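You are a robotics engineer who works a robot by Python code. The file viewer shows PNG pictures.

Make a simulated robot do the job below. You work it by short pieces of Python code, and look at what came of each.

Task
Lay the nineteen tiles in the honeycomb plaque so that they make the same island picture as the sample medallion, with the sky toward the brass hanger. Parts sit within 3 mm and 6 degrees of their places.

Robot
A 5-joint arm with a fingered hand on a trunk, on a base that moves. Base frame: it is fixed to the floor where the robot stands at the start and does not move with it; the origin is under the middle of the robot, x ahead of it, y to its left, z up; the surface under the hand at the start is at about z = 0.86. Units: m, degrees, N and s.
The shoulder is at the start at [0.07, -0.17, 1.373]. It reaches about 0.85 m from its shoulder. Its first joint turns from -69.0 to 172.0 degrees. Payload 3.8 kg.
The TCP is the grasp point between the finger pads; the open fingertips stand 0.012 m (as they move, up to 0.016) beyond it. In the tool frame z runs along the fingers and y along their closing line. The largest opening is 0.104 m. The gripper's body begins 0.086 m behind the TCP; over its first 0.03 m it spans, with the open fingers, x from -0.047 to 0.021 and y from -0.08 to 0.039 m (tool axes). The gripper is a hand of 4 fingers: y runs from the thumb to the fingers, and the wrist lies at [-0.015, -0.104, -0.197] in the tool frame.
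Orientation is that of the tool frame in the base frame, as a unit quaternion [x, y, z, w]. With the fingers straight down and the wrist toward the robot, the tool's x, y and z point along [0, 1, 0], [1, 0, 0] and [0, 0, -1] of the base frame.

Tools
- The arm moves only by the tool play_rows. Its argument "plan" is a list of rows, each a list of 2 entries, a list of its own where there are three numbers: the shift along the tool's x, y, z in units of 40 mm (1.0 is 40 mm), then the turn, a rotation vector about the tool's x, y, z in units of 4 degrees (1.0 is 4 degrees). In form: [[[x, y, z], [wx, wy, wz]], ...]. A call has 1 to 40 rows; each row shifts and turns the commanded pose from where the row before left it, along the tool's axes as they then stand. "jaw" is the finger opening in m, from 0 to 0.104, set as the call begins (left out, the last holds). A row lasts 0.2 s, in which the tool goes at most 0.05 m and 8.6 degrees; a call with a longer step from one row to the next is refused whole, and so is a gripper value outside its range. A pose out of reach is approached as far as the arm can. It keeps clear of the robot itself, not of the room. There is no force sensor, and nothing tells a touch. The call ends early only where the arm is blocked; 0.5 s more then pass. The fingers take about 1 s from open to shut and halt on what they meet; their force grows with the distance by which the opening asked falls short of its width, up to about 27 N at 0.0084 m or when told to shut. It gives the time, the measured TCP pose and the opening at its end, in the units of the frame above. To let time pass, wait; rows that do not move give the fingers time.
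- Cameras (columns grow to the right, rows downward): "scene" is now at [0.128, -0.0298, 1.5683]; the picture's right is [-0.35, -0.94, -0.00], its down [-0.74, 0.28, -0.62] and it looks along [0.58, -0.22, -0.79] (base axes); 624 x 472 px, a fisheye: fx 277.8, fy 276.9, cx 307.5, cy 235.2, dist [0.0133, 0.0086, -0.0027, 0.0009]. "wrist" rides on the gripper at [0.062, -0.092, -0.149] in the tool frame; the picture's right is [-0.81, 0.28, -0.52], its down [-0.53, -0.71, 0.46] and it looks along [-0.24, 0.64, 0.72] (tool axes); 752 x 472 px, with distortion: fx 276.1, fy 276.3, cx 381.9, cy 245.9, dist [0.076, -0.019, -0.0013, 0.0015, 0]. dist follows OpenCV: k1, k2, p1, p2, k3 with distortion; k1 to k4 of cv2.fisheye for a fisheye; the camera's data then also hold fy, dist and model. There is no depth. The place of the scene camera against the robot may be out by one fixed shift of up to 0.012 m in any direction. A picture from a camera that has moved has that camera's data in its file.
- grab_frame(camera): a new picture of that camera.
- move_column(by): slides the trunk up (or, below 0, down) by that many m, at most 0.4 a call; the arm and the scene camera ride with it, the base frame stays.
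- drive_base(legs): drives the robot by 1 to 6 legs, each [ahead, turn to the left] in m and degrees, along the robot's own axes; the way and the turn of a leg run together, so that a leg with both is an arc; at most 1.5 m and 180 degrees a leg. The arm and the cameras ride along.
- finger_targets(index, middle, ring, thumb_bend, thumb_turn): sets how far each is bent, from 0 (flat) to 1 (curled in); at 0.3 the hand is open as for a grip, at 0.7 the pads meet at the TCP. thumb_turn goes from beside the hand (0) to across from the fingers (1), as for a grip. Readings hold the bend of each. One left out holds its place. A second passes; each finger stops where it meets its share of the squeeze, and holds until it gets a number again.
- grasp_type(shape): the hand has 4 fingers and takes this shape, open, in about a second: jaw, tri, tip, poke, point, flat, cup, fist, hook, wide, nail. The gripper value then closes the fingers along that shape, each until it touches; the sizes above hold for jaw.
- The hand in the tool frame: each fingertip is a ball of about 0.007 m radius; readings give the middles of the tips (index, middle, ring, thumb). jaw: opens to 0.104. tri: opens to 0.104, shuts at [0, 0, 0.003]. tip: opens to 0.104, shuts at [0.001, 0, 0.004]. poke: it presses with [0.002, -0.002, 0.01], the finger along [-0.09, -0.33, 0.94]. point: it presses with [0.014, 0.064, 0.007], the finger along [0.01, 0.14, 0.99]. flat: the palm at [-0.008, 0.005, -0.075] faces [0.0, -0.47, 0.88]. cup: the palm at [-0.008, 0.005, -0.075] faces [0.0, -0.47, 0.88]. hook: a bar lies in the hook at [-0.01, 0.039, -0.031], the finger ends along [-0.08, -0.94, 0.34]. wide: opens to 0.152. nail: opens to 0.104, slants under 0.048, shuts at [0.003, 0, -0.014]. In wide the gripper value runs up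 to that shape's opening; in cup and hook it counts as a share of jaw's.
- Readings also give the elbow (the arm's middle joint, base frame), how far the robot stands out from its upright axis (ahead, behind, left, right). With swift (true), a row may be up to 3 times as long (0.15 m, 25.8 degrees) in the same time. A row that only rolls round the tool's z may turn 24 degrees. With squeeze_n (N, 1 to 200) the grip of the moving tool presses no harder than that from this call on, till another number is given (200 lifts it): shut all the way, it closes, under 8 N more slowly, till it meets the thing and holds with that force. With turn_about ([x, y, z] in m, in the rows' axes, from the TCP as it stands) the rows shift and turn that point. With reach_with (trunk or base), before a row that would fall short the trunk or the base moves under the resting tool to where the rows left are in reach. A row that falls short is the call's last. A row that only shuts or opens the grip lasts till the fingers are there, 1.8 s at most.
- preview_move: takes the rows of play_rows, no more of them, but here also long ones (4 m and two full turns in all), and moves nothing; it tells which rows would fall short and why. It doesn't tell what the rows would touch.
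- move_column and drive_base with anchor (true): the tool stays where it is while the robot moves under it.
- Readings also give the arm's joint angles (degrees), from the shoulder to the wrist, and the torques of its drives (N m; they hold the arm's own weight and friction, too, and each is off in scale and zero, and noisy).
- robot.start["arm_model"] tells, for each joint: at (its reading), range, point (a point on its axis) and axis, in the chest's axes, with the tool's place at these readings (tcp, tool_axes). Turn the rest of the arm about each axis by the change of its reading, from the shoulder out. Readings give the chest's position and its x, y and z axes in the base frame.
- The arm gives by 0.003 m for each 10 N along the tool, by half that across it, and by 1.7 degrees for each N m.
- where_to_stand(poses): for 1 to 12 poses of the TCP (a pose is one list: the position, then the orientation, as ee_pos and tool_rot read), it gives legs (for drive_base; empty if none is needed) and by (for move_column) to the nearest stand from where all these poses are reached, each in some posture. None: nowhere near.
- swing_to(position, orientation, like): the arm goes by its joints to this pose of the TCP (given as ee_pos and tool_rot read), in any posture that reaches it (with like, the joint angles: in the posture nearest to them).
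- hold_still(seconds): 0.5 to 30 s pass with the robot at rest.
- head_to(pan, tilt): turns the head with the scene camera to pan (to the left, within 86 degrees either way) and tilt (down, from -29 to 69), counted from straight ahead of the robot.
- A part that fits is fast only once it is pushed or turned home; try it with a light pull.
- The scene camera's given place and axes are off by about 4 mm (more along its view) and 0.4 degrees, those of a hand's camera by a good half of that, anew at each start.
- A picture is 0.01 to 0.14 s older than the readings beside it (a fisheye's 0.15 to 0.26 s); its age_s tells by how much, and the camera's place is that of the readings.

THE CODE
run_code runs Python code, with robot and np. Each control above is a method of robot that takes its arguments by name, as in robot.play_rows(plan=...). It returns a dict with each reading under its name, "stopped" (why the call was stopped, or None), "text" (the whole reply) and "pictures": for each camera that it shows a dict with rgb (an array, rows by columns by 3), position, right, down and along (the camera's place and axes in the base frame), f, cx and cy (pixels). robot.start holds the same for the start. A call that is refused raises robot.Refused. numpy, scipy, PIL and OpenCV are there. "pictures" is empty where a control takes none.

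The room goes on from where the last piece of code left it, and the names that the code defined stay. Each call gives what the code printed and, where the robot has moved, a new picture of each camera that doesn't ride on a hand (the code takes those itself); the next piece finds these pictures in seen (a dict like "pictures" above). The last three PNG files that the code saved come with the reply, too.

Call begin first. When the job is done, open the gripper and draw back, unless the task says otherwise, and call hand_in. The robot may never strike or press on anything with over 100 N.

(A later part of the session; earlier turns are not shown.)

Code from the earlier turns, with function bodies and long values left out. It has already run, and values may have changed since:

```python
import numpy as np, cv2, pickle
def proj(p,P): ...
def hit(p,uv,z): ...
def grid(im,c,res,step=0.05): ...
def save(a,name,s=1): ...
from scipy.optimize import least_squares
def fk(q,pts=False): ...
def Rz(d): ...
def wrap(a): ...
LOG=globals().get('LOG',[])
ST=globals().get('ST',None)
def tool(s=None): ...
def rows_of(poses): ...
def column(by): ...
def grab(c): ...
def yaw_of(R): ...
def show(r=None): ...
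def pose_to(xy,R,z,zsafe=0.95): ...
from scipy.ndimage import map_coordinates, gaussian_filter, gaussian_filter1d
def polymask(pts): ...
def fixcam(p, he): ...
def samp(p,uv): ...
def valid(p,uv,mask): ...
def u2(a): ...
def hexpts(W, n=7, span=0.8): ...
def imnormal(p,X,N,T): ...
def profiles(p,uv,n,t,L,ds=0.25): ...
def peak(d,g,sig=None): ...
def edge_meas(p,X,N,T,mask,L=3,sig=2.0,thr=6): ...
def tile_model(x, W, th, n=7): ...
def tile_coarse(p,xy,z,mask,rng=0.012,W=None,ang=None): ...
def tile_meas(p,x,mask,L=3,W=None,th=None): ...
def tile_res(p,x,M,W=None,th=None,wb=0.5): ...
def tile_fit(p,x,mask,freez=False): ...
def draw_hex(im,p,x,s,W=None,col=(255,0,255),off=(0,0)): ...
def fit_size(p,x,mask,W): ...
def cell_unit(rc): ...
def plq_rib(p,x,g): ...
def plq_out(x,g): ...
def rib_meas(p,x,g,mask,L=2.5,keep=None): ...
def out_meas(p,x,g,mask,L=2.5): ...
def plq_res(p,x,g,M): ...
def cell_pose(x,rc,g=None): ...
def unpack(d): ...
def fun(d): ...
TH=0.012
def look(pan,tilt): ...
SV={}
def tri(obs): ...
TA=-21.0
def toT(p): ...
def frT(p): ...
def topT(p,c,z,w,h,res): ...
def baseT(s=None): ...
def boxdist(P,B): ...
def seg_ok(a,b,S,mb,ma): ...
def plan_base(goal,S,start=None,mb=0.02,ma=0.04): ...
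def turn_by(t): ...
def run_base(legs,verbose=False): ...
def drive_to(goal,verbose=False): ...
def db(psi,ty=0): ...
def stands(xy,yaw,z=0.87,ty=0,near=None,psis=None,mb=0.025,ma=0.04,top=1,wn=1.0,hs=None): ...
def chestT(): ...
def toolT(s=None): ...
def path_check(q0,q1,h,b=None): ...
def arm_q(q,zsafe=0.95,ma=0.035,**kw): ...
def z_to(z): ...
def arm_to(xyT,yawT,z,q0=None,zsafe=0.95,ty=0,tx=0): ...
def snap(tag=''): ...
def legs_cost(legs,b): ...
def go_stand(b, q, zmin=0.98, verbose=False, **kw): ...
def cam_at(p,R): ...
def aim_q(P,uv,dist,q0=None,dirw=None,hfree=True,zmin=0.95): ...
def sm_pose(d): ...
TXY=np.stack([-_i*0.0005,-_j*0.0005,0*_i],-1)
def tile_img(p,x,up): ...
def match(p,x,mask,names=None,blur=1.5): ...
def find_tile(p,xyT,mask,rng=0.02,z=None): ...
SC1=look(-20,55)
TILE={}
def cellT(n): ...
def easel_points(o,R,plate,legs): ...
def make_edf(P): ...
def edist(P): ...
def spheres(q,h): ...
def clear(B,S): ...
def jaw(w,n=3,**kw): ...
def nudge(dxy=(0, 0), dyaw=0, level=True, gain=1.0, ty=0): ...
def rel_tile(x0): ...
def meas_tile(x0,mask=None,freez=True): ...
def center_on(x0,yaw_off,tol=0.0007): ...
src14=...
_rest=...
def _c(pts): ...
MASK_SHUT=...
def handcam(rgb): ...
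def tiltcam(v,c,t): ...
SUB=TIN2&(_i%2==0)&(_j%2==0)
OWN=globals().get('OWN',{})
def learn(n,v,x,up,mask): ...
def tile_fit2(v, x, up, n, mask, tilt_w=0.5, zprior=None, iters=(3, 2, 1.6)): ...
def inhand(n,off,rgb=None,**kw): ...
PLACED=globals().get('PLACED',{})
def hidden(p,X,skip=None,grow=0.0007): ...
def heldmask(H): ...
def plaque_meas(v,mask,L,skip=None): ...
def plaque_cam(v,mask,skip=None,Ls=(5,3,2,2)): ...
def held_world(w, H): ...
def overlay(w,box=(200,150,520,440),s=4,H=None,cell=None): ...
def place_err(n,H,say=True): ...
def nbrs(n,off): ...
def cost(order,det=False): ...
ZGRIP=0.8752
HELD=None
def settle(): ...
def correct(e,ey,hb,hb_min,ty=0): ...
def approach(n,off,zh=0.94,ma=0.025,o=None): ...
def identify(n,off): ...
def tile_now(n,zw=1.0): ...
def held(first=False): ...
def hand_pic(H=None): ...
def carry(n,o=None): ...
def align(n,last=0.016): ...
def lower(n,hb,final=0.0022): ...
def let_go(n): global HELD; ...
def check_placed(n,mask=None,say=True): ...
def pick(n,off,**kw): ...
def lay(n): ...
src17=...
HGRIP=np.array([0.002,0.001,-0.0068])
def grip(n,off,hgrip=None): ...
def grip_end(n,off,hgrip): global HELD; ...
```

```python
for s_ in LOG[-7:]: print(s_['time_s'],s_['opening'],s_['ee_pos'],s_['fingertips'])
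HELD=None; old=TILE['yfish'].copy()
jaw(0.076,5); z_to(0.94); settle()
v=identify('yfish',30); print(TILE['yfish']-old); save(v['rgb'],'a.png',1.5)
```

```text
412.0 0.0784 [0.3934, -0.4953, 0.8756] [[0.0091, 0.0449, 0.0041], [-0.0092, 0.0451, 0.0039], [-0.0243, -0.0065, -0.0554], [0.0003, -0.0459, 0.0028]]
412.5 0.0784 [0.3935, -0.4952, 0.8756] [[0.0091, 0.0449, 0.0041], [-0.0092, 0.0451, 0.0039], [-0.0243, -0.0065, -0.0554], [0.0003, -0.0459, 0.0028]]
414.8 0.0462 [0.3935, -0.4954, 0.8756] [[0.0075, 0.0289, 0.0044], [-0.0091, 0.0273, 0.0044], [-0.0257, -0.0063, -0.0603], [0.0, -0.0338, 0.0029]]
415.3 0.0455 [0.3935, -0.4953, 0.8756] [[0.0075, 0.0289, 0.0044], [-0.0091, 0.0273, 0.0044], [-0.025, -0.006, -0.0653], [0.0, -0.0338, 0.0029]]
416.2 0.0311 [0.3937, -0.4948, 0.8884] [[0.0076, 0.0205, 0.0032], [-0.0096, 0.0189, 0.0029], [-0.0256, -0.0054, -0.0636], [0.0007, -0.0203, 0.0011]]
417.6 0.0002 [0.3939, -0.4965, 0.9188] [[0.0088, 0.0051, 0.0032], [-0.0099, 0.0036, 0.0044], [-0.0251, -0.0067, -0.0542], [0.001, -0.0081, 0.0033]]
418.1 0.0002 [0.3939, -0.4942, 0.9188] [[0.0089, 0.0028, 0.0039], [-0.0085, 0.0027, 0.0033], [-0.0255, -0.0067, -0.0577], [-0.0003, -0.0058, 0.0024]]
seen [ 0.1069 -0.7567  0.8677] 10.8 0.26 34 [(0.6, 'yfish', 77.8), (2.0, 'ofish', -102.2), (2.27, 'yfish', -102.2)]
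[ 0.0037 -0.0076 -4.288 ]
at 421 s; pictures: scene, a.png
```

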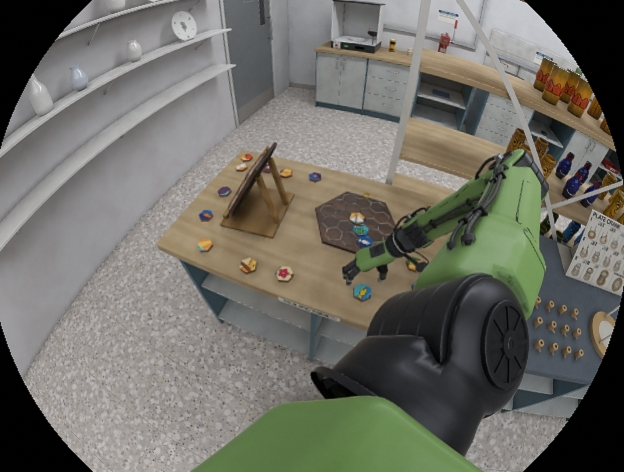

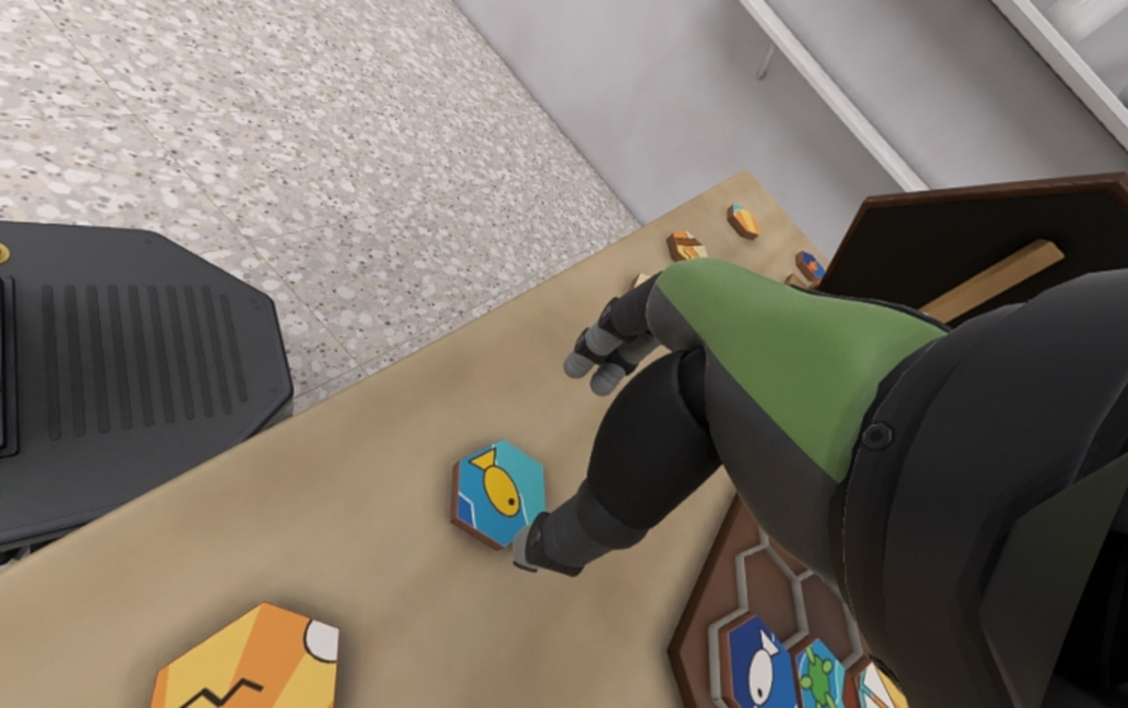

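```python
src18=r'''
HGRIP=np.array([0.002,0.001,-0.0053]); ZGRIP=0.8733
def lower(n,hb,final=None):
    H=HELD['H']; tq0=np.mean([s_['joint torques'] for s_ in LOG[-2:]],0)
    final=max(0.002,0.009+H[0][2]) if final is None else final
    column(0.009-hb); settle(); e,ey,hb,w=place_err(n,H)
    for it in range(3):
        if np.linalg.norm(e)<0.0009: break
        correct(e*0.8,ey,hb,0.008); e,ey,hb,w=place_err(n,H)
    for it in range(5):
        column(max(final-hb,-0.0035)); settle(); e,ey,hb,w=place_err(n,H); dt=np.array(ST['joint torques'])-tq0
        if hb<final+0.0008: break
        if abs(dt[5])>0.35: print('contact',dt); break
    if hb>final+0.002 or np.linalg.norm(e)>0.0016: raise RuntimeError('stuck high')
    return w
HZ0=-0.0058
'''
open('h18.py','w').write(src18); exec(src18)
grip('yfish',30); save(hand_pic(),'a.png'); lay('yfish')
```

```text
pick err [0.5 1.2] yaw -0.1 z tile 0.8676 [   0.26   43.      0.21 1819.  ]
  pick err [ 0.6 -0.3] yaw 0.2 z tile 0.8674 [   0.22   43.      0.2  1833.  ]
  at grip [ 1.4  2.5 -6.2] z 0.8731 tq 0.42
  in hand [ 0.6  1.4 -6.3] -2.1 [   0.48   27.      0.26 1557.  ] | free [ 0.7  1.4 -6.4] [ 1.5 -0.6] open 0.0459 tips y [0.0295, 0.029, -0.0046, -0.0333]
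stand [-0.408 -0.739 59.845] psi -30.0 room 8.3 clear 0.249
  in hand [ 0.9  1.3 -6.3] -1.6 [   0.42   27.      0.33 1554.  ] | free [ 1.   1.3 -6.6] [ 0.2 -0.2] open 0.0465 tips y [0.0295, 0.0289, -0.0046, -0.033]
  err [-1.1 -2.2] yaw 1.6 bottom 51.7 tilt [-0.2  0. ] z 0.9403 cam [0.6 0.5 1.  0.1 0.  0.1] (0.26, 249, 61, 109) tq -0.34
  err [-0.1  0.2] yaw 0.1 bottom 51.2 tilt [-0.2 -0.1] z 0.9392 cam [ 0.6 -0.1  0.9  0.1 -0.1  0.1] (0.25, 246, 60, 103) tq -0.33
  err [ 0.2 -0.4] yaw 0.1 bottom 17.8 tilt [-0.1  0. ] z 0.9052 cam [ 0.3  0.1  0.3  0.1 -0.1  0.1] (0.27, 242, 61, 105) tq -0.23
  err [-0.4  0. ] yaw 0.1 bottom 9.3 tilt [-0.1  0. ] z 0.8964 cam [ 0.3  1.  -0.2  0.1 -0.1  0.1] (0.3, 238, 62, 110) tq -0.31
  err [-0.4 -0.5] yaw 0.1 bottom 5.9 tilt [-0.1  0.1] z 0.8934 cam [ 1.2 -0.8 -0.2  0.1 -0.  -0. ] (0.27, 236, 63, 101) tq -0.31
  err [-0.6 -0.1] yaw 0.1 bottom 2.6 tilt [-0.1  0. ] z 0.8899 cam [ 0.5 -0.8 -0.6  0.  -0.1 -0. ] (0.29, 237, 63, 105) tq -0.34
yfish free: off [ 0.1  0.4 -0.3] turn 0.1 tilt [ 0.1 -0.2] [   0.42   44.      0.22 1782.  ] | flat: off [0.  0.5] turn 0.0 [   0.41   44.      0.22 1782.  ] cam [ 0.7  0.4  1.   0.1 -0.   0.2] (0.25, 258, 59, 111)
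at 455 s; pictures: scene, a.png, lay_yfish.png
```

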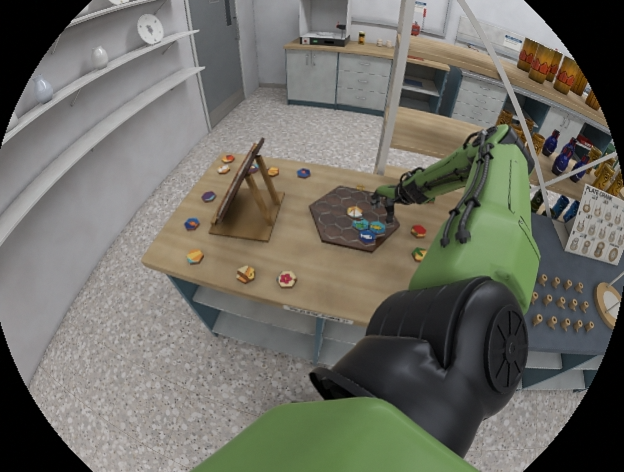

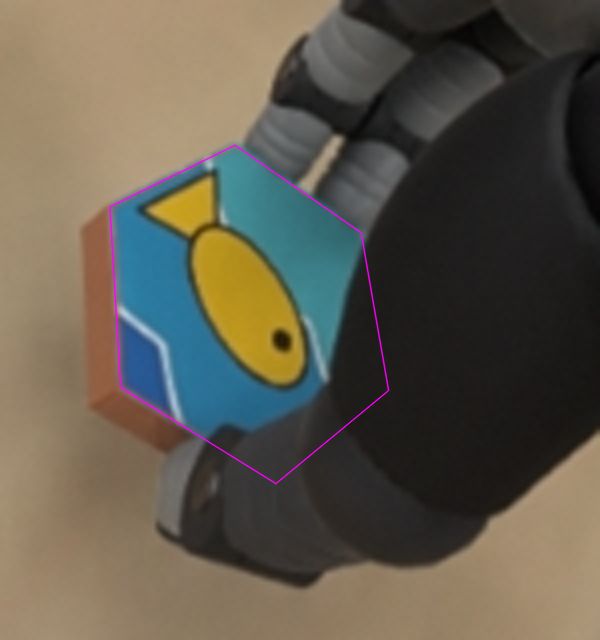

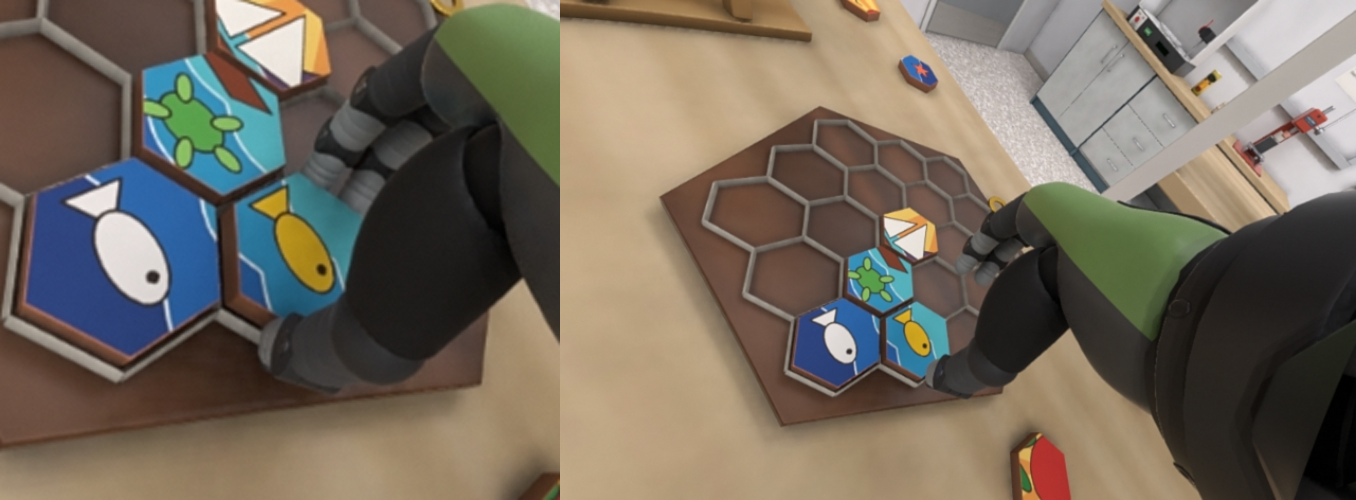

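```python
HGRIP=np.array([0.002,0.0005,-0.0049]); ZGRIP=0.8727
pick('trunk',90); save(hand_pic(),'a.png'); lay('trunk')
```

```text
stand [-0.377  0.168 17.505] psi -30.0 room 19.7 clear 0.077
seen [ 0.0613 -0.3874  0.8677] 10.3 0.18 35 [(0.35, 'trunk', -102.6), (1.92, 'bird2', 137.4), (2.0, 'bird2', 197.4)]
  pick err [ 0.9 -0.5] yaw 0.2 z tile 0.8673 [   0.3    39.      0.24 1672.  ]
  at grip [ 3.4  1.9 -4.6] z 0.8727 tq -0.06
  in hand [ 1.6 -2.3 -7.7] -0.7 [   0.39    7.      0.35 1398.  ] | free [-0.6 -0.8 -3.9] [-0.4  1. ] open 0.0463 tips y [0.0291, 0.0286, -0.0056, -0.0338]
stand [-0.36  -0.609 69.845] psi 20.0 room 12.5 clear 0.096
  in hand [ 0.8 -2.7 -5.8] -0.3 [   0.45   25.      0.23 1345.  ] | free [ 1.6 -3.2 -7.1] [ 0.6 -0.7] open 0.0452 tips y [0.0291, 0.029, -0.0056, -0.0331]
  err [-3.6  1.3] yaw 0.7 bottom 54.1 tilt [-0.2 -0.3] z 0.9402 cam [ 1.2  0.5 -0.  -0.   0.1  0. ] (0.29, 144, 42, 12) tq 0.16
  err [0.1 0.4] yaw -0.0 bottom 48.2 tilt [-0.3 -0.3] z 0.9354 cam [ 1.2  0.8 -1.7  0.   0.1  0.1] (0.28, 141, 41, 12) tq 0.18
  err [0.2 0.3] yaw -0.1 bottom 17.5 tilt [-0.2 -0.3] z 0.9039 cam [ 0.7 -0.1 -2.1  0.   0.1  0. ] (0.3, 132, 42, 10) tq 0.18
  err [0.4 0.3] yaw -0.0 bottom 9.3 tilt [-0.2 -0.2] z 0.8955 cam [ 0.9  1.8 -0.5  0.2  0.2  0. ] (0.3, 129, 42, 10) tq 0.17
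  err [ 0.6 -0.3] yaw 0.0 bottom 5.6 tilt [-0.3 -0.1] z 0.8930 cam [ 0.3  0.5 -0.6 -0.   0.   0. ] (0.32, 125, 42, 10) tq 0.2
  err [0.5 0.1] yaw 0.0 bottom 3.4 tilt [-0.3 -0.1] z 0.8897 cam [ 0.5  0.1 -1.1 -0.   0.   0. ] (0.32, 125, 42, 10) tq 0.18
trunk free: off [-0.6 -0.5  1.3] turn 0.6 tilt [0.3 0.3] [   0.28   46.      0.24 1666.  ] | flat: off [-0.1 -0.1] turn 0.5 [   0.39   46.      0.24 1666.  ] cam [ 1.1  0.3 -1.1  0.1  0.2  0.1] (0.25, 140, 52, 12)
at 530 s; pictures: scene, a.png, lay_trunk.png
```

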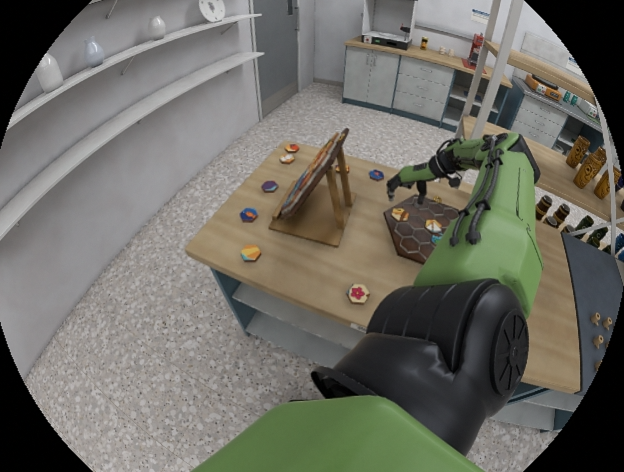

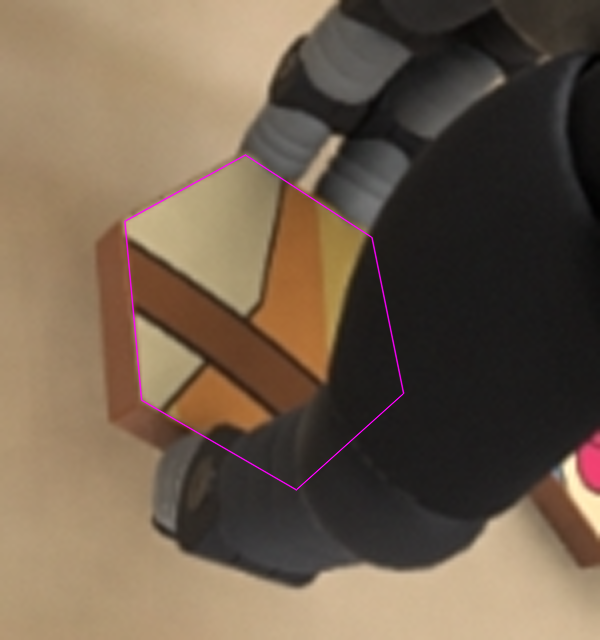

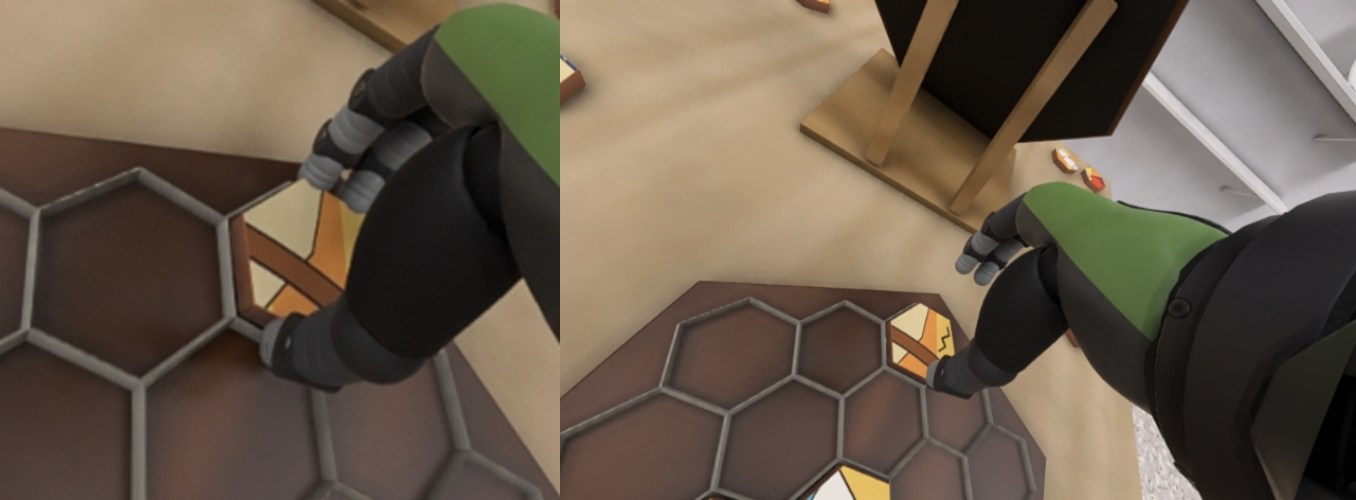

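```python
src14b=src14[src14.index('def tile_fit2'):src14.index('def inhand')]
src14b=src14b.replace("zprior=None,iters","zprior=None,xprior=None,iters").replace("[] if zprior is None else [(xx[2]-zprior[0])*1000*zprior[1]]]","[] if zprior is None else [(xx[2]-zprior[0])*1000*zprior[1]/5]*25,[] if xprior is None else [(xx[0]-xprior[0])*1000*xprior[1]/5]*25]")
src14b+=r'''
def tipc():
    f=ST['fingertips']; return ((f[0][1]+f[1][1])/2+f[3][1])/2
def inhand(n,off,rgb=None,z0=-0.0055,free=False):
    v=handcam(grab('wrist')['rgb'] if rgb is None else rgb); X=tipc()+0.0027
    vb=dict(v); vb['flt']=np.sqrt(gaussian_filter(v['rgb'].astype(np.float32),(1,1,0))); tpl,tok=OWN[n]; best=None
    for Y in np.arange(-0.006,0.0061,0.001):
        uv=proj(v,np.array([X,Y,z0])+TXY@Rz(-off-1).T); ok=SUB&tok&valid(v,uv,MASK_SHUT); a=samp(vb,uv[ok]); b=np.sqrt(tpl[ok])
        r=np.mean((a-b*(a*b).sum(0)/(b*b).sum(0))**2)
        if best is None or r<best[0]: best=(r,Y)
    H=tile_fit2(v,(X,best[1],z0),-off-1,n,MASK_SHUT,tilt_w=2,zprior=(z0,1.0),xprior=(X,2.0),iters=(3,2,2,1.6))
    return H,tile_fit2(v,H[0],H[1],n,MASK_SHUT,tilt_w=0.3,iters=(2,1.6))
def held(first=False):
    n,off=HELD['n'],HELD['off']; rgb=grab('wrist')['rgb']; HELD['rgb']=rgb
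    if not 0.043<ST['opening']<0.051: raise RuntimeError('opening %s'%ST['opening'])
    H,Hf=inhand(n,off,rgb,min(HELD['z']-0.0003,-0.0046)); f=ST['fingertips']
    print('  in hand',np.round(H[0]*1000,1),'%.1f'%(H[1]+off),np.round(H[3],2),'| free',np.round(Hf[0]*1000,1),np.round(Hf[2],1),'open',ST['opening'],'tipc %.1f'%(tipc()*1000))
    if np.abs(Hf[2]).max()>4 or H[3][2]>0.8 or H[3][1]<12: save(rgb[200:400,280:480],'a.png',5); raise RuntimeError('tile not flat in hand')
    HELD['H']=H; return H
'''
open('h19.py','w').write(src14b); exec(src14b)
pick('ray',30); save(hand_pic(),'a.png'); lay('ray')
```

```text
stand [-0.554  0.027 45.065] psi -20.0 room 28.6 clear 0.033
seen [ 0.074  -0.1973  0.8677] 12.2 0.18 42 [(0.26, 'ray', -3.3), (1.35, 'bird2', -123.3), (1.35, 'bird1', -63.3)]
  pick err [-1.9 -0.4] yaw 0.3 z tile 0.8677 [   0.24   40.      0.25 1756.  ]
  pick err [-1.6 -0. ] yaw 0.1 z tile 0.8675 [   0.24   41.      0.29 1774.  ]
  pick err [ 0.3 -0.3] yaw 0.0 z tile 0.8673 [   0.24   41.      0.26 1766.  ]
  at grip [ 2.4  2.7 -4.8] z 0.8723 tq 0.02
  at grip [ 1.7 -2.  -5. ] z 0.8727 tq 0.04
  at grip [ 2.6  1.1 -4.5] z 0.8725 tq -0.01
  in hand [-0.2  0.7 -5.4] 0.0 [   0.37   26.      0.4  1511.  ] | free [ 2.1 -0.1 -9.5] [ 2.4 -0.1] open 0.045 tipc -3.0
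stand [-0.391 -0.575 59.845] psi -30.0 room 9.0 clear 0.177
  in hand [ 0.7 -0.9 -6.3] -0.0 [   0.37   25.      0.45 1455.  ] | free [  4.4  -2.1 -13.2] [4.6 1.2] open 0.0448 tipc -2.0
Traceback (most recent call last):
  File "code53", line 25, in <module>
    pick('ray',30); save(hand_pic(),'a.png'); lay('ray')
                                              ~~~^^^^^^^
RuntimeError: tile not flat in hand
at 588 s; pictures: scene, a.png
```

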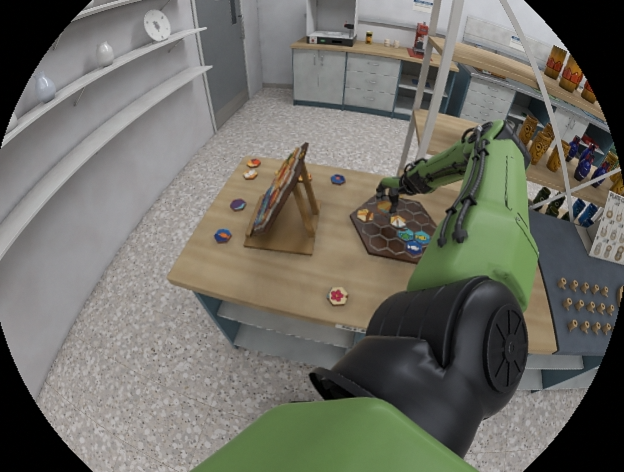

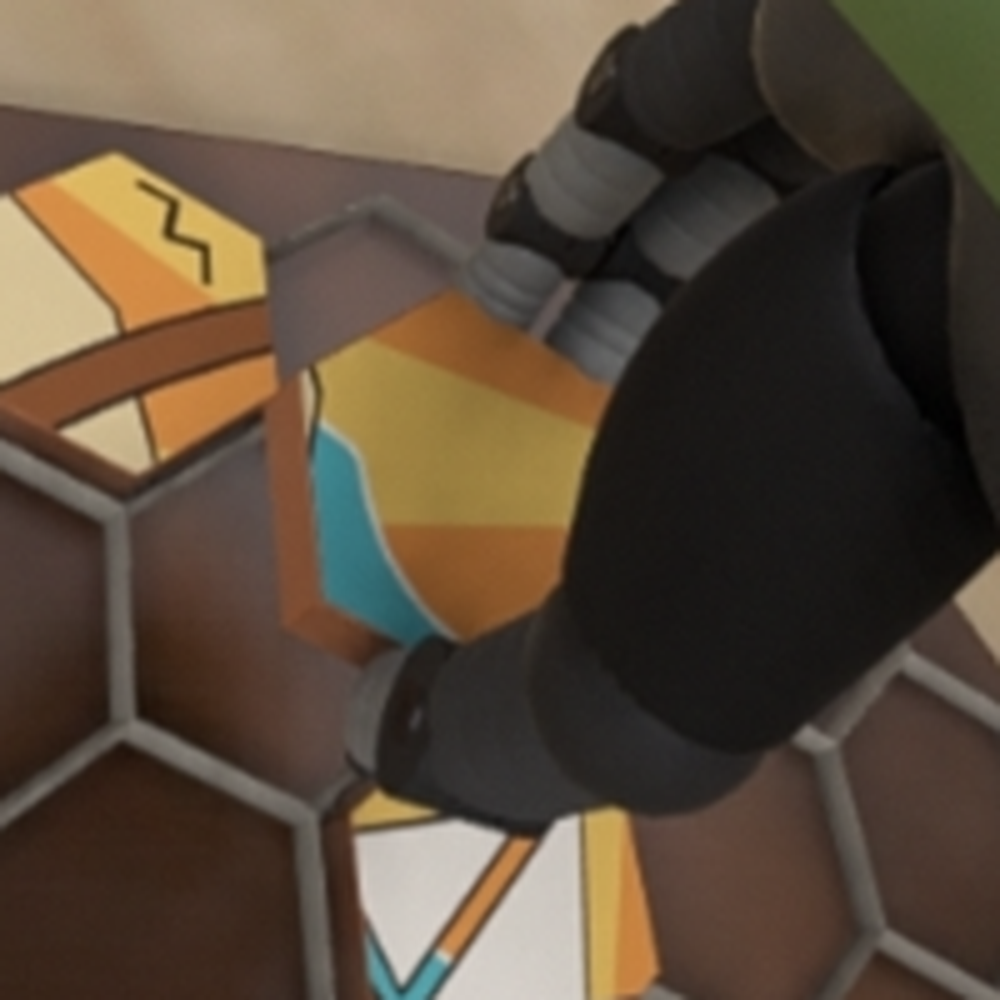

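```python
MASK_SHUT0=MASK_SHUT.copy()
thumbpart=MASK_SHUT0.copy(); thumbpart[:285,:]=0
MASK_SHUT=MASK_SHUT0|cv2.dilate(thumbpart,np.ones((5,5),np.uint8))
H,Hf=inhand('ray',30,HELD['rgb'],-0.0048); print(H,'\n',Hf)
ims=[]
for h_ in (H,Hf):
    im=cv2.resize(HELD['rgb'][240:350,320:430],None,fx=7,fy=7,interpolation=cv2.INTER_CUBIC); hv=tiltcam(handcam(None),h_[0],h_[2])
    draw_hex(im,hv,np.r_[h_[0],h_[1]+30],7,off=(320,240)); draw_hex(im,hv,np.r_[h_[0]-[0,0,TH],h_[1]+30],7,off=(320,240),col=(0,255,255))
    m=cv2.resize(MASK_SHUT[240:350,320:430],None,fx=7,fy=7,interpolation=cv2.INTER_NEAREST); im[m>0,2]=120; ims.append(im)
save(np.hstack(ims),'a.png'); save(OWN['ray'][0].astype(np.uint8),'b.png',4)
```

```text
(array([ 0.0006, -0.0009, -0.0061]), np.float64(-30.02888599247333), array([0.0187, 1.1155]), (np.float64(0.35741397343333553), 25, np.float64(0.41726895413350207), 1361)) 
 (array([ 0.0037, -0.0019, -0.0119]), np.float64(-28.860544903738052), array([3.1932, 1.2602]), (np.float64(0.4383953812190146), 25, np.float64(0.42080361875587136), 1442))
at 588 s; pictures: a.png, b.png
```

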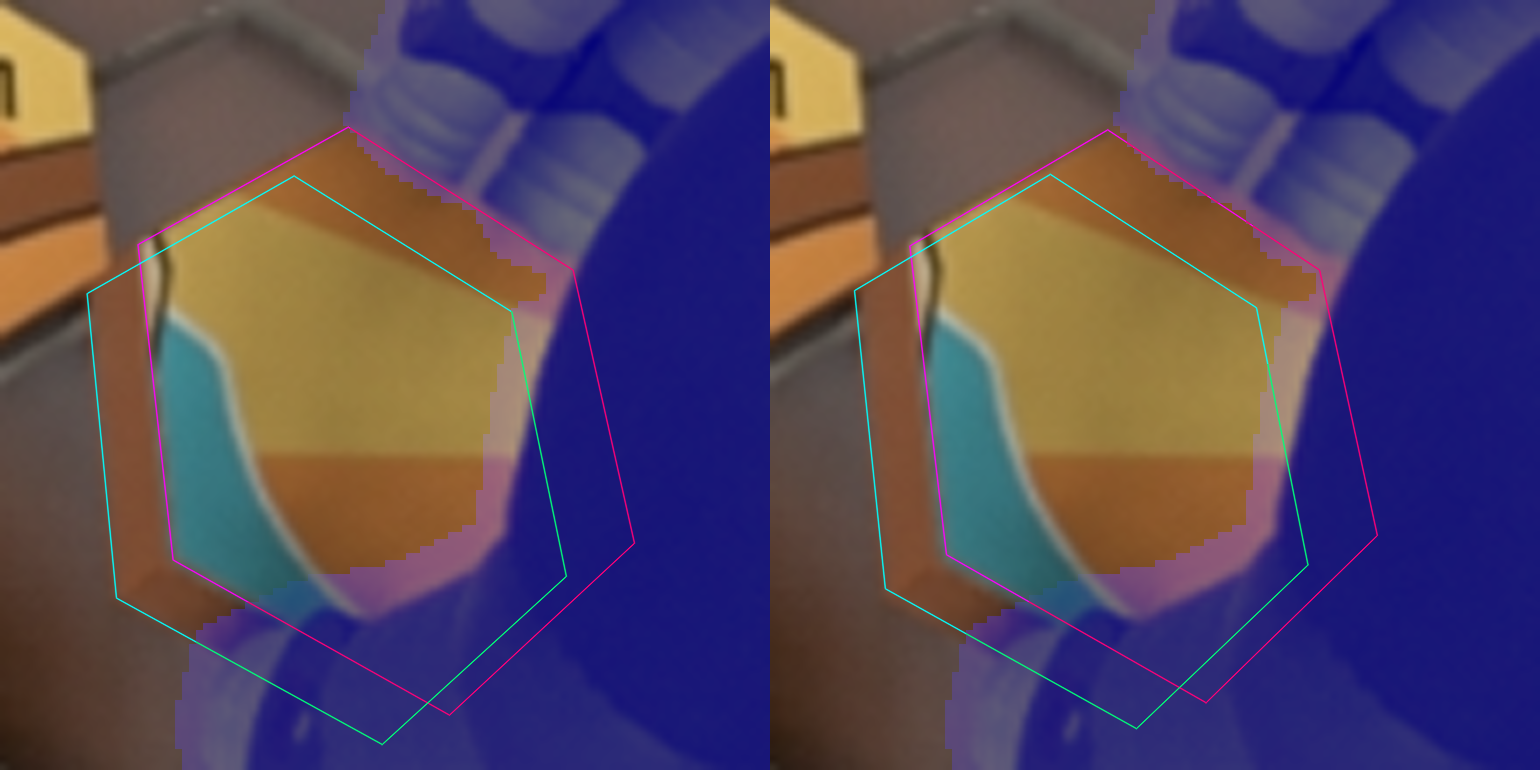

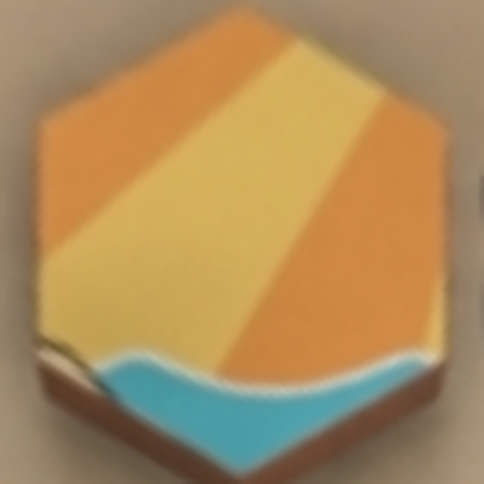

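```python
src20=r'''
MASK_EDGE=polymask(np.round(np.array(_c([(1300,520),(1195,478),(1180,430),(1190,392),(1235,366),(1290,356),(1330,335),(1336,280),(1350,225),(1372,185),(1420,120),(1480,60)])+_rest)/2))
MASK_EDGE=cv2.dilate(MASK_EDGE,np.ones((3,3),np.uint8))
def tile_fit2(v,x,up,n,mask,tilt_w=0.5,zprior=None,xprior=None,iters=(3,2,1.6),emask=None):
    v=dict(v); v['flt']=v['rgb'].astype(np.float32); x=np.array(x[:3],float); t=np.zeros(2)
    tpl,tok=OWN[n]; vb=dict(v); vb['flt']=np.log(gaussian_filter(v['flt'],(0.6,0.6,0))+15); tb=np.log(np.clip(tpl,0,None)+15)
    for L in iters:
        vt=tiltcam(v,x,t); M=tile_meas(vt,np.r_[x,up+30],mask if emask is None else emask,L)
        ok=SUB&tok&valid(v,proj(vt,x+TXY@Rz(up).T),mask); P=TXY[ok]; b=tb[ok]
        if len(P)<100: return x,up,t,(9,0,9,0)
        u,w_=P[:,0]*40,P[:,1]*40; Bq=np.linalg.qr(np.stack([u**i*w_**j for i in range(5) for j in range(5-i)],1))[0]
        def f(d,parts=False):
            xx=x+d[:3]/1000; vt=tiltcam(vb,xx,t+d[4:6])
            r1=tile_res(vt,np.r_[xx,up+d[3]+30],M)
            r=samp(vb,proj(vt,xx+P@Rz(up+d[3]).T))-b; r=r-r.mean(0); r2=((r-(Bq@(Bq.T@r.mean(1)))[:,None])*5).ravel()
            if parts: return np.sqrt(np.mean(r1**2)),len(r1),np.sqrt(np.mean(r2**2)),len(P)
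            return np.r_[r1,r2*0.3,[(t[0]+d[4])*tilt_w/3]*9,[(t[1]+d[5])*tilt_w/3]*9,[] if zprior is None else [(xx[2]-zprior[0])*1000*zprior[1]/5]*25,[] if xprior is None else [(xx[0]-xprior[0])*1000*xprior[1]/5]*25]
        s=least_squares(f,np.zeros(6),loss='soft_l1',f_scale=0.3,jac=lambda d: np.stack([(f(d+e*0.1)-f(d-e*0.1))/0.2 for e in np.eye(6)],1),max_nfev=10)
        q=f(s.x,True); x=x+s.x[:3]/1000; up+=s.x[3]; t=t+s.x[4:6]
    return x,up,t,q
def inhand(n,off,rgb=None,z0=-0.0055,free=False):
    v=handcam(grab('wrist')['rgb'] if rgb is None else rgb); X=tipc()+0.0027
    vb=dict(v); vb['flt']=np.sqrt(gaussian_filter(v['rgb'].astype(np.float32),(1,1,0))); tpl,tok=OWN[n]; best=None
    for Y in np.arange(-0.006,0.0061,0.001):
        uv=proj(v,np.array([X,Y,z0])+TXY@Rz(-off-1).T); ok=SUB&tok&valid(v,uv,MASK_SHUT); a=samp(vb,uv[ok]); b=np.sqrt(tpl[ok])
        r=np.mean((a-b*(a*b).sum(0)/(b*b).sum(0))**2)
        if best is None or r<best[0]: best=(r,Y)
    H=tile_fit2(v,(X,best[1],z0),-off-1,n,MASK_SHUT,tilt_w=1.5,zprior=(z0,1.0),xprior=(X,2.0),iters=(3,2,2,1.6),emask=MASK_EDGE)
    return H,tile_fit2(v,H[0],H[1],n,MASK_SHUT,tilt_w=0.3,iters=(2,1.6),emask=MASK_EDGE)
'''
open('h20.py','w').write(src20); exec(src20)
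H,Hf=inhand('ray',30,HELD['rgb'],-0.0048); print(H,'\n',Hf)
```

```text
(array([ 0.0005, -0.001 , -0.0056]), np.float64(-29.97703694691748), array([-0.0481,  0.0619]), (np.float64(0.34424436468868824), 32, np.float64(0.09315079445503574), 1337)) 
 (array([ 0.0006, -0.001 , -0.0058]), np.float64(-30.073849106489547), array([-0.165 ,  0.1552]), (np.float64(0.34098028475725), 32, np.float64(0.09286089122125873), 1341))
at 588 s; pictures: none, as the robot has not moved
```

```python
def lay2(n):
    e,ey,hb,w=align(n); w1=lower(n,hb); w=let_go(n)
    save(np.hstack([cv2.resize(w1['rgb'][170:420,220:500],None,fx=2,fy=2,interpolation=cv2.INTER_CUBIC),cv2.resize(w['rgb'],(796,500))]),'lay_%s.png'%n)
lay2('ray')
for o in stands(TILE['flower'][:2],TILE['flower'][2]+90,wn=0.1,ma=0.025,top=3): print(o)
for o in stands(cellT('flower'),150,0.885,wn=0.1,ma=0.03,top=3): print(o)
```

```text
in hand [ 0.5 -1.  -5.6] 0.1 [   0.33   32.      0.09 1338.  ] | free [ 0.6 -1.  -5.9] [-0.1  0.1] open 0.0448 tipc -2.0
  err [-0.4  1.4] yaw 0.2 bottom 53.0 tilt [-0.1  0.2] z 0.9404 cam [-2.4 -0.6  0.2 -0.   0.3 -0.1] (0.4, 155, 55, 76) tq -0.34
  err [ 0.3 -0.3] yaw 0.3 bottom 52.3 tilt [-0.1  0.2] z 0.9397 cam [-1.1  0.  -0.4  0.1  0.3 -0.1] (0.39, 156, 54, 75) tq -0.35
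  err [ 0.5 -0. ] yaw 0.2 bottom 17.6 tilt [-0.1  0.2] z 0.9049 cam [-0.4  0.8  0.   0.2  0.3 -0. ] (0.41, 127, 49, 74) tq -0.34
  err [0.4 0.1] yaw 0.2 bottom 8.6 tilt [-0.2  0.2] z 0.8964 cam [-1.7 -1.1  0.2  0.1  0.3 -0. ] (0.34, 115, 48, 69) tq -0.36
  err [-0.  -0.6] yaw 0.2 bottom 5.1 tilt [-0.1  0.2] z 0.8922 cam [-0.2  0.1 -1.1  0.1  0.2 -0. ] (0.34, 114, 47, 67) tq -0.32
  err [-0.2 -0.4] yaw 0.2 bottom 3.8 tilt [-0.2  0.2] z 0.8900 cam [-0.2 -0.6  0.   0.1  0.3  0. ] (0.35, 111, 47, 69) tq -0.33
ray free: off [-0.7  0.1 -0.2] turn -0.1 tilt [-0.2 -0.9] [   0.19   45.      0.1  1630.  ] | flat: off [-0.8  0.2] turn -0.1 [   0.26   45.      0.1  1630.  ] cam [-1.1 -0.2  0.1  0.1  0.2  0. ] (0.38, 164, 56, 73)
(np.float64(1.908972183634346), array([-0.162 ,  0.3091, -2.2018]), array([-61.5   ,  93.5518,  36.    ,  31.2108, 127.6877]), np.float64(-40.0), np.float64(5.397981497826611), np.float64(4.401603604325619), np.float64(0.10187509460706298))
(np.float64(1.918226764942356), array([-0.1397,  0.3199, -7.2018]), array([-61.4674,  98.5   ,  36.    ,  33.5878, 128.2837]), np.float64(-35.0), np.float64(5.8537559945045725), np.float64(4.808405338496362), np.float64(0.10187545869643974))
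(np.float64(1.9353942263711825), array([ -0.1319,   0.3213, -12.2018]), array([-61.5531, 104.5   ,  39.    ,  32.9078, 129.9834]), np.float64(-30.0), np.float64(6.170707911704554), np.float64(4.811879521039616), np.float64(0.1018755386263269))
(np.float64(2.553423172146204), array([-0.3353, -0.7388, 70.    ]), array([-61.5   , 116.0105,  42.    ,  89.2754,  45.446 ]), np.float64(80.0), np.float64(3.213903329067478), np.float64(5.462926710009137), np.float64(0.11269316223796884))
(np.float64(2.623146209748535), array([-0.3392, -0.7125, 65.    ]), array([-60.    , 120.5487,  42.    ,  92.1362,  45.684 ]), np.float64(85.0), np.float64(3.2673057405907207), np.float64(6.507256744821085), np.float64(0.11269317026837843))
(np.float64(2.6530648552988834), array([-0.3353, -0.7647, 75.    ]), array([-62.1858, 112.    ,  39.    ,  89.8419,  45.9663]), np.float64(75.0), np.float64(3.0206058289228763), np.float64(5.564776127933586), np.float64(0.11269317520931459))
at 598 s; pictures: scene, lay_ray.png
```

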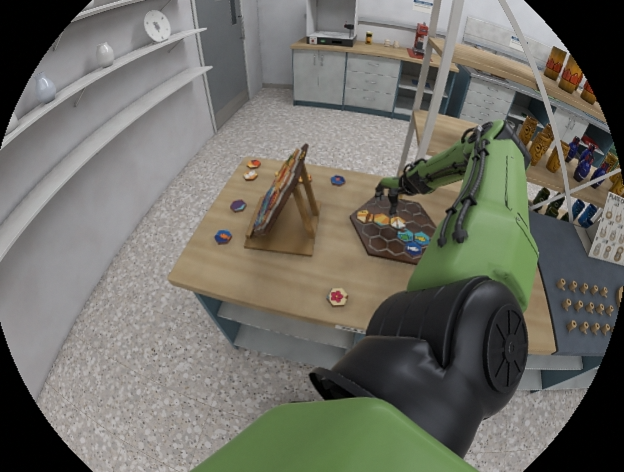

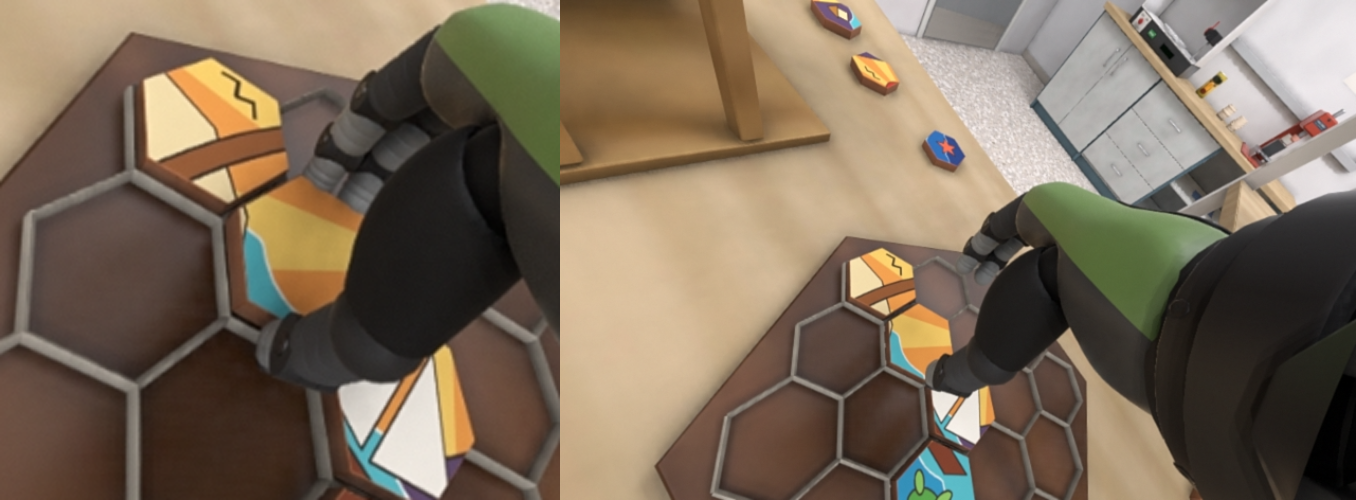

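```python
pick('flower',90); save(hand_pic(),'a.png'); lay('flower')
```

```text
stand [-0.162  0.309 -2.202] psi -40.0 room 5.4 clear 0.102
seen [ 0.0796 -0.511   0.8677] 10.4 0.28 33 [(0.49, 'flower', -131.6), (1.68, 'flower', -71.6), (1.71, 'flower', 168.4)]
  pick err [-0.9  2. ] yaw 0.1 z tile 0.8675 [   0.37   40.      0.16 1697.  ]
  pick err [3.1 0.3] yaw 0.2 z tile 0.8674 [   0.43   39.      0.16 1691.  ]
  pick err [-2.   1.5] yaw 0.1 z tile 0.8676 [   0.37   36.      0.16 1582.  ]
  pick err [-0.   0.1] yaw 0.0 z tile 0.8668 [   0.43   38.      0.16 1650.  ]
  at grip [ 0.9  0.9 -4.8] z 0.8721 tq -0.31
  in hand [-0.4 -3.1 -5.5] -0.6 [   0.49   30.      0.16 1245.  ] | free [-0.3 -3.1 -5.7] [0.1 0.4] open 0.046 tipc -3.1
stand [-0.382 -0.652 69.845] psi 20.0 room 18.5 clear 0.117
  in hand [-0.5 -3.9 -5.7] -0.5 [   0.53   28.      0.16 1204.  ] | free [-0.3 -4.  -5.9] [ 0.5 -0.1] open 0.0458 tipc -3.1
  err [-3.3  4.6] yaw 0.6 bottom 52.9 tilt [-0.1 -0.3] z 0.9404 cam [ 0.8  0.7 -0.7  0.3  0.1  0.1] (0.36, 132, 48, 55) tq 0.17
  err [-0.5 -0.7] yaw -0.1 bottom 49.0 tilt [-0.2 -0.1] z 0.9369 cam [ 0.4  2.  -1.3  0.2  0.2  0. ] (0.34, 123, 45, 45) tq 0.23
  err [ 0.  -0.9] yaw -0.1 bottom 17.2 tilt [-0.2 -0.2] z 0.9041 cam [ 0.3  1.7 -0.6  0.3  0.3 -0. ] (0.33, 111, 42, 41) tq 0.21
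  err [-0.   0.4] yaw -0.1 bottom 16.9 tilt [-0.2 -0.2] z 0.9027 cam [-0.6  2.4 -1.5  0.3  0.2 -0. ] (0.31, 112, 43, 43) tq 0.22
  err [-0.6 -0.3] yaw -0.2 bottom 9.3 tilt [ 0.  -0.4] z 0.8961 cam [ 0.8  2.2 -0.7  0.3  0.3 -0.1] (0.34, 108, 40, 40) tq 0.2
  err [-0.5  0.4] yaw -0.2 bottom 5.8 tilt [-0.1 -0.3] z 0.8923 cam [-0.4  1.2 -0.5  0.3  0.4  0.1] (0.33, 101, 39, 40) tq 0.17
  err [-0.7  0.6] yaw -0.2 bottom 3.5 tilt [-0.1 -0.4] z 0.8902 cam [ 0.7  1.9 -0.2  0.3  0.3  0.1] (0.36, 99, 38, 43) tq 0.2
flower free: off [-0.2 -0.9  0.9] turn 0.5 tilt [0.2 0.1] [   0.41   43.      0.21 1520.  ] | flat: off [ 0.2 -0.6] turn 0.5 [   0.46   43.      0.2  1522.  ] cam [-0.9  1.4 -0.7  0.3  0.3 -0. ] (0.35, 125, 57, 53)
at 693 s; pictures: scene, a.png, lay_flower.png
```

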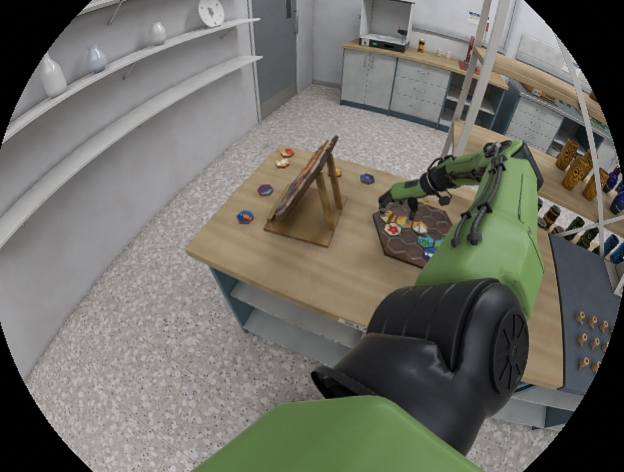

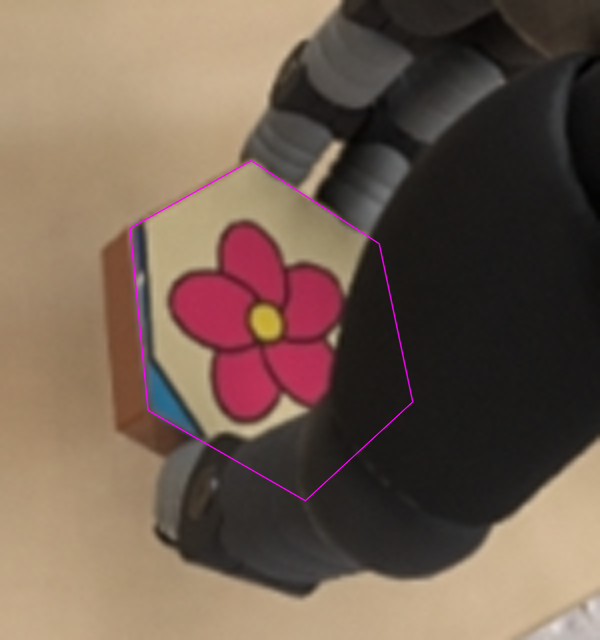

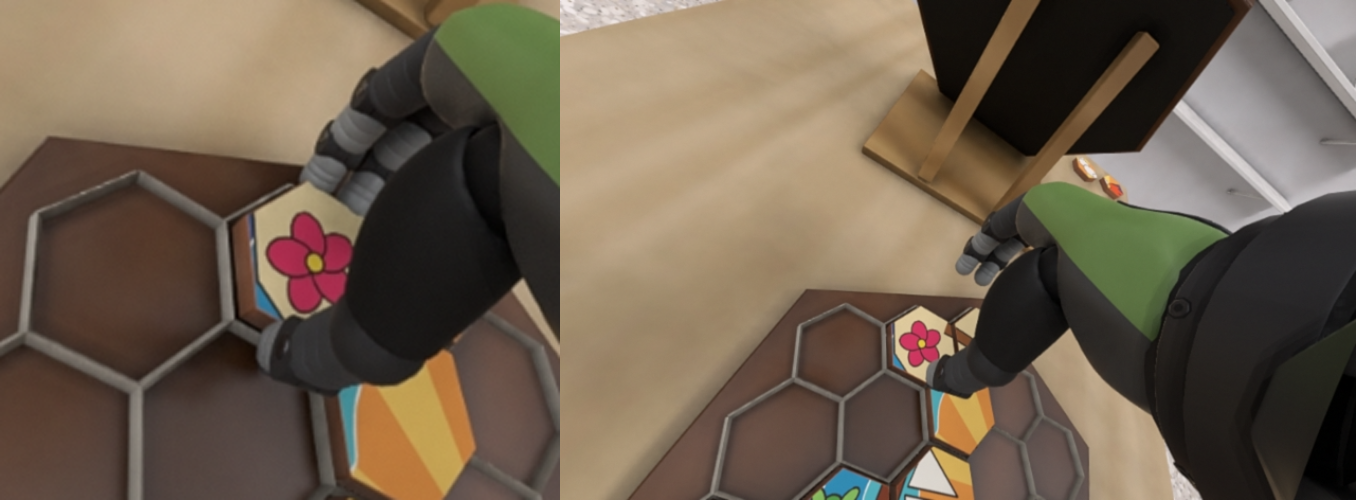

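```python
HGRIP=np.array([0.002,0.0018,-0.0049])
for nm,uv in dict(post1=(252,262),post2=(310,257),counter=(68,200),counter2=(5,320),tablefoot=(329,359),tablefoot2=(455,325)).items(): print(nm,toT(hit(SC1,uv,0)))
print('far counter',toT(hit(SV['f'],(265,114),0)),toT(hit(SV['f'],(390,118),0)))
save(grid(topT(SC1,(1.2,-0.3),0.0,900,900,0.004),(1.2,-0.3),0.004,0.2),'a.png')
for n,off in [('star',90),('cloud',30),('lava',90),('bird1',30),('house',90),('ofish',30),('purple',-30),('purple',150)]:
    for o in stands(TILE[n][:2],TILE[n][2]+off,wn=0.1,ma=0.025,top=2): print(n,off,np.round(o[1],3),o[3],'room %.1f clear %.3f'%(o[4],o[6]),'h %.2f'%(0.873-fk(o[2])[0][2]))
for o in stands(cellT('bird2'),-30,0.885,wn=0.1,ma=0.035,top=3): print('bird2 place',np.round(o[1],3),o[3],'room %.1f clear %.3f'%(o[4],o[6]))
```

```text
post1 [ 1.1093 -0.7113  0.    ]
post2 [ 0.7002 -0.7168  0.    ]
counter [ 3.3171 -1.6304  0.    ]
counter2 [ 3.617 -0.196  0.   ]
tablefoot [0.6564 0.0007 0.    ]
tablefoot2 [-0.2152 -0.0801  0.    ]
far counter [3.2261 0.5659 0.    ] [ 3.3544 -1.1832  0.    ]
star 90 [   1.228   -0.283 -103.016] -20.0 room 28.6 clear 0.096 h 1.37
star 90 [   1.222   -0.294 -108.016] -15.0 room 26.6 clear 0.096 h 1.35
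cloud 30 [  0.474   0.595 -21.22 ] -20.0 room 28.6 clear 0.115 h 1.37
cloud 30 [  0.546   0.548 -31.22 ] -10.0 room 27.9 clear 0.115 h 1.37
lava 90 [   1.06    -0.26  -156.422] 65.0 room 6.2 clear 0.149 h 1.29
lava 90 [   1.062   -0.22  -151.422] 60.0 room 6.3 clear 0.149 h 1.30
bird1 30 [   1.155   -0.286 -128.   ] 5.0 room 22.0 clear 0.039 h 1.31
bird1 30 [   1.145   -0.285 -123.   ] 0.0 room 23.4 clear 0.039 h 1.34
house 90 [   1.086   -0.29  -143.186] 25.0 room 17.5 clear 0.053 h 1.29
house 90 [   1.105   -0.285 -138.186] 20.0 room 20.5 clear 0.053 h 1.32
ofish 30 [-0.416  0.149 42.082] -20.0 room 28.6 clear 0.051 h 1.37
ofish 30 [-0.382  0.179 37.082] -15.0 room 28.6 clear 0.051 h 1.37
purple -30 [-0.399 -0.078 58.582] -30.0 room 9.0 clear 0.045 h 1.30
purple -30 [-0.39  -0.053 53.582] -25.0 room 11.2 clear 0.045 h 1.29
purple 150 [   1.06    -0.191 -131.418] -20.0 room 16.0 clear 0.041 h 1.28
purple 150 [   1.065   -0.178 -126.418] -25.0 room 14.1 clear 0.041 h 1.30
bird2 place [  1.043  -0.303 -85.   ] 55.0 room 6.2 clear 0.122
bird2 place [  1.045  -0.304 -90.   ] 60.0 room 7.7 clear 0.122
bird2 place [  1.047  -0.286 -80.   ] 50.0 room 6.2 clear 0.122
at 693 s; pictures: a.png
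```

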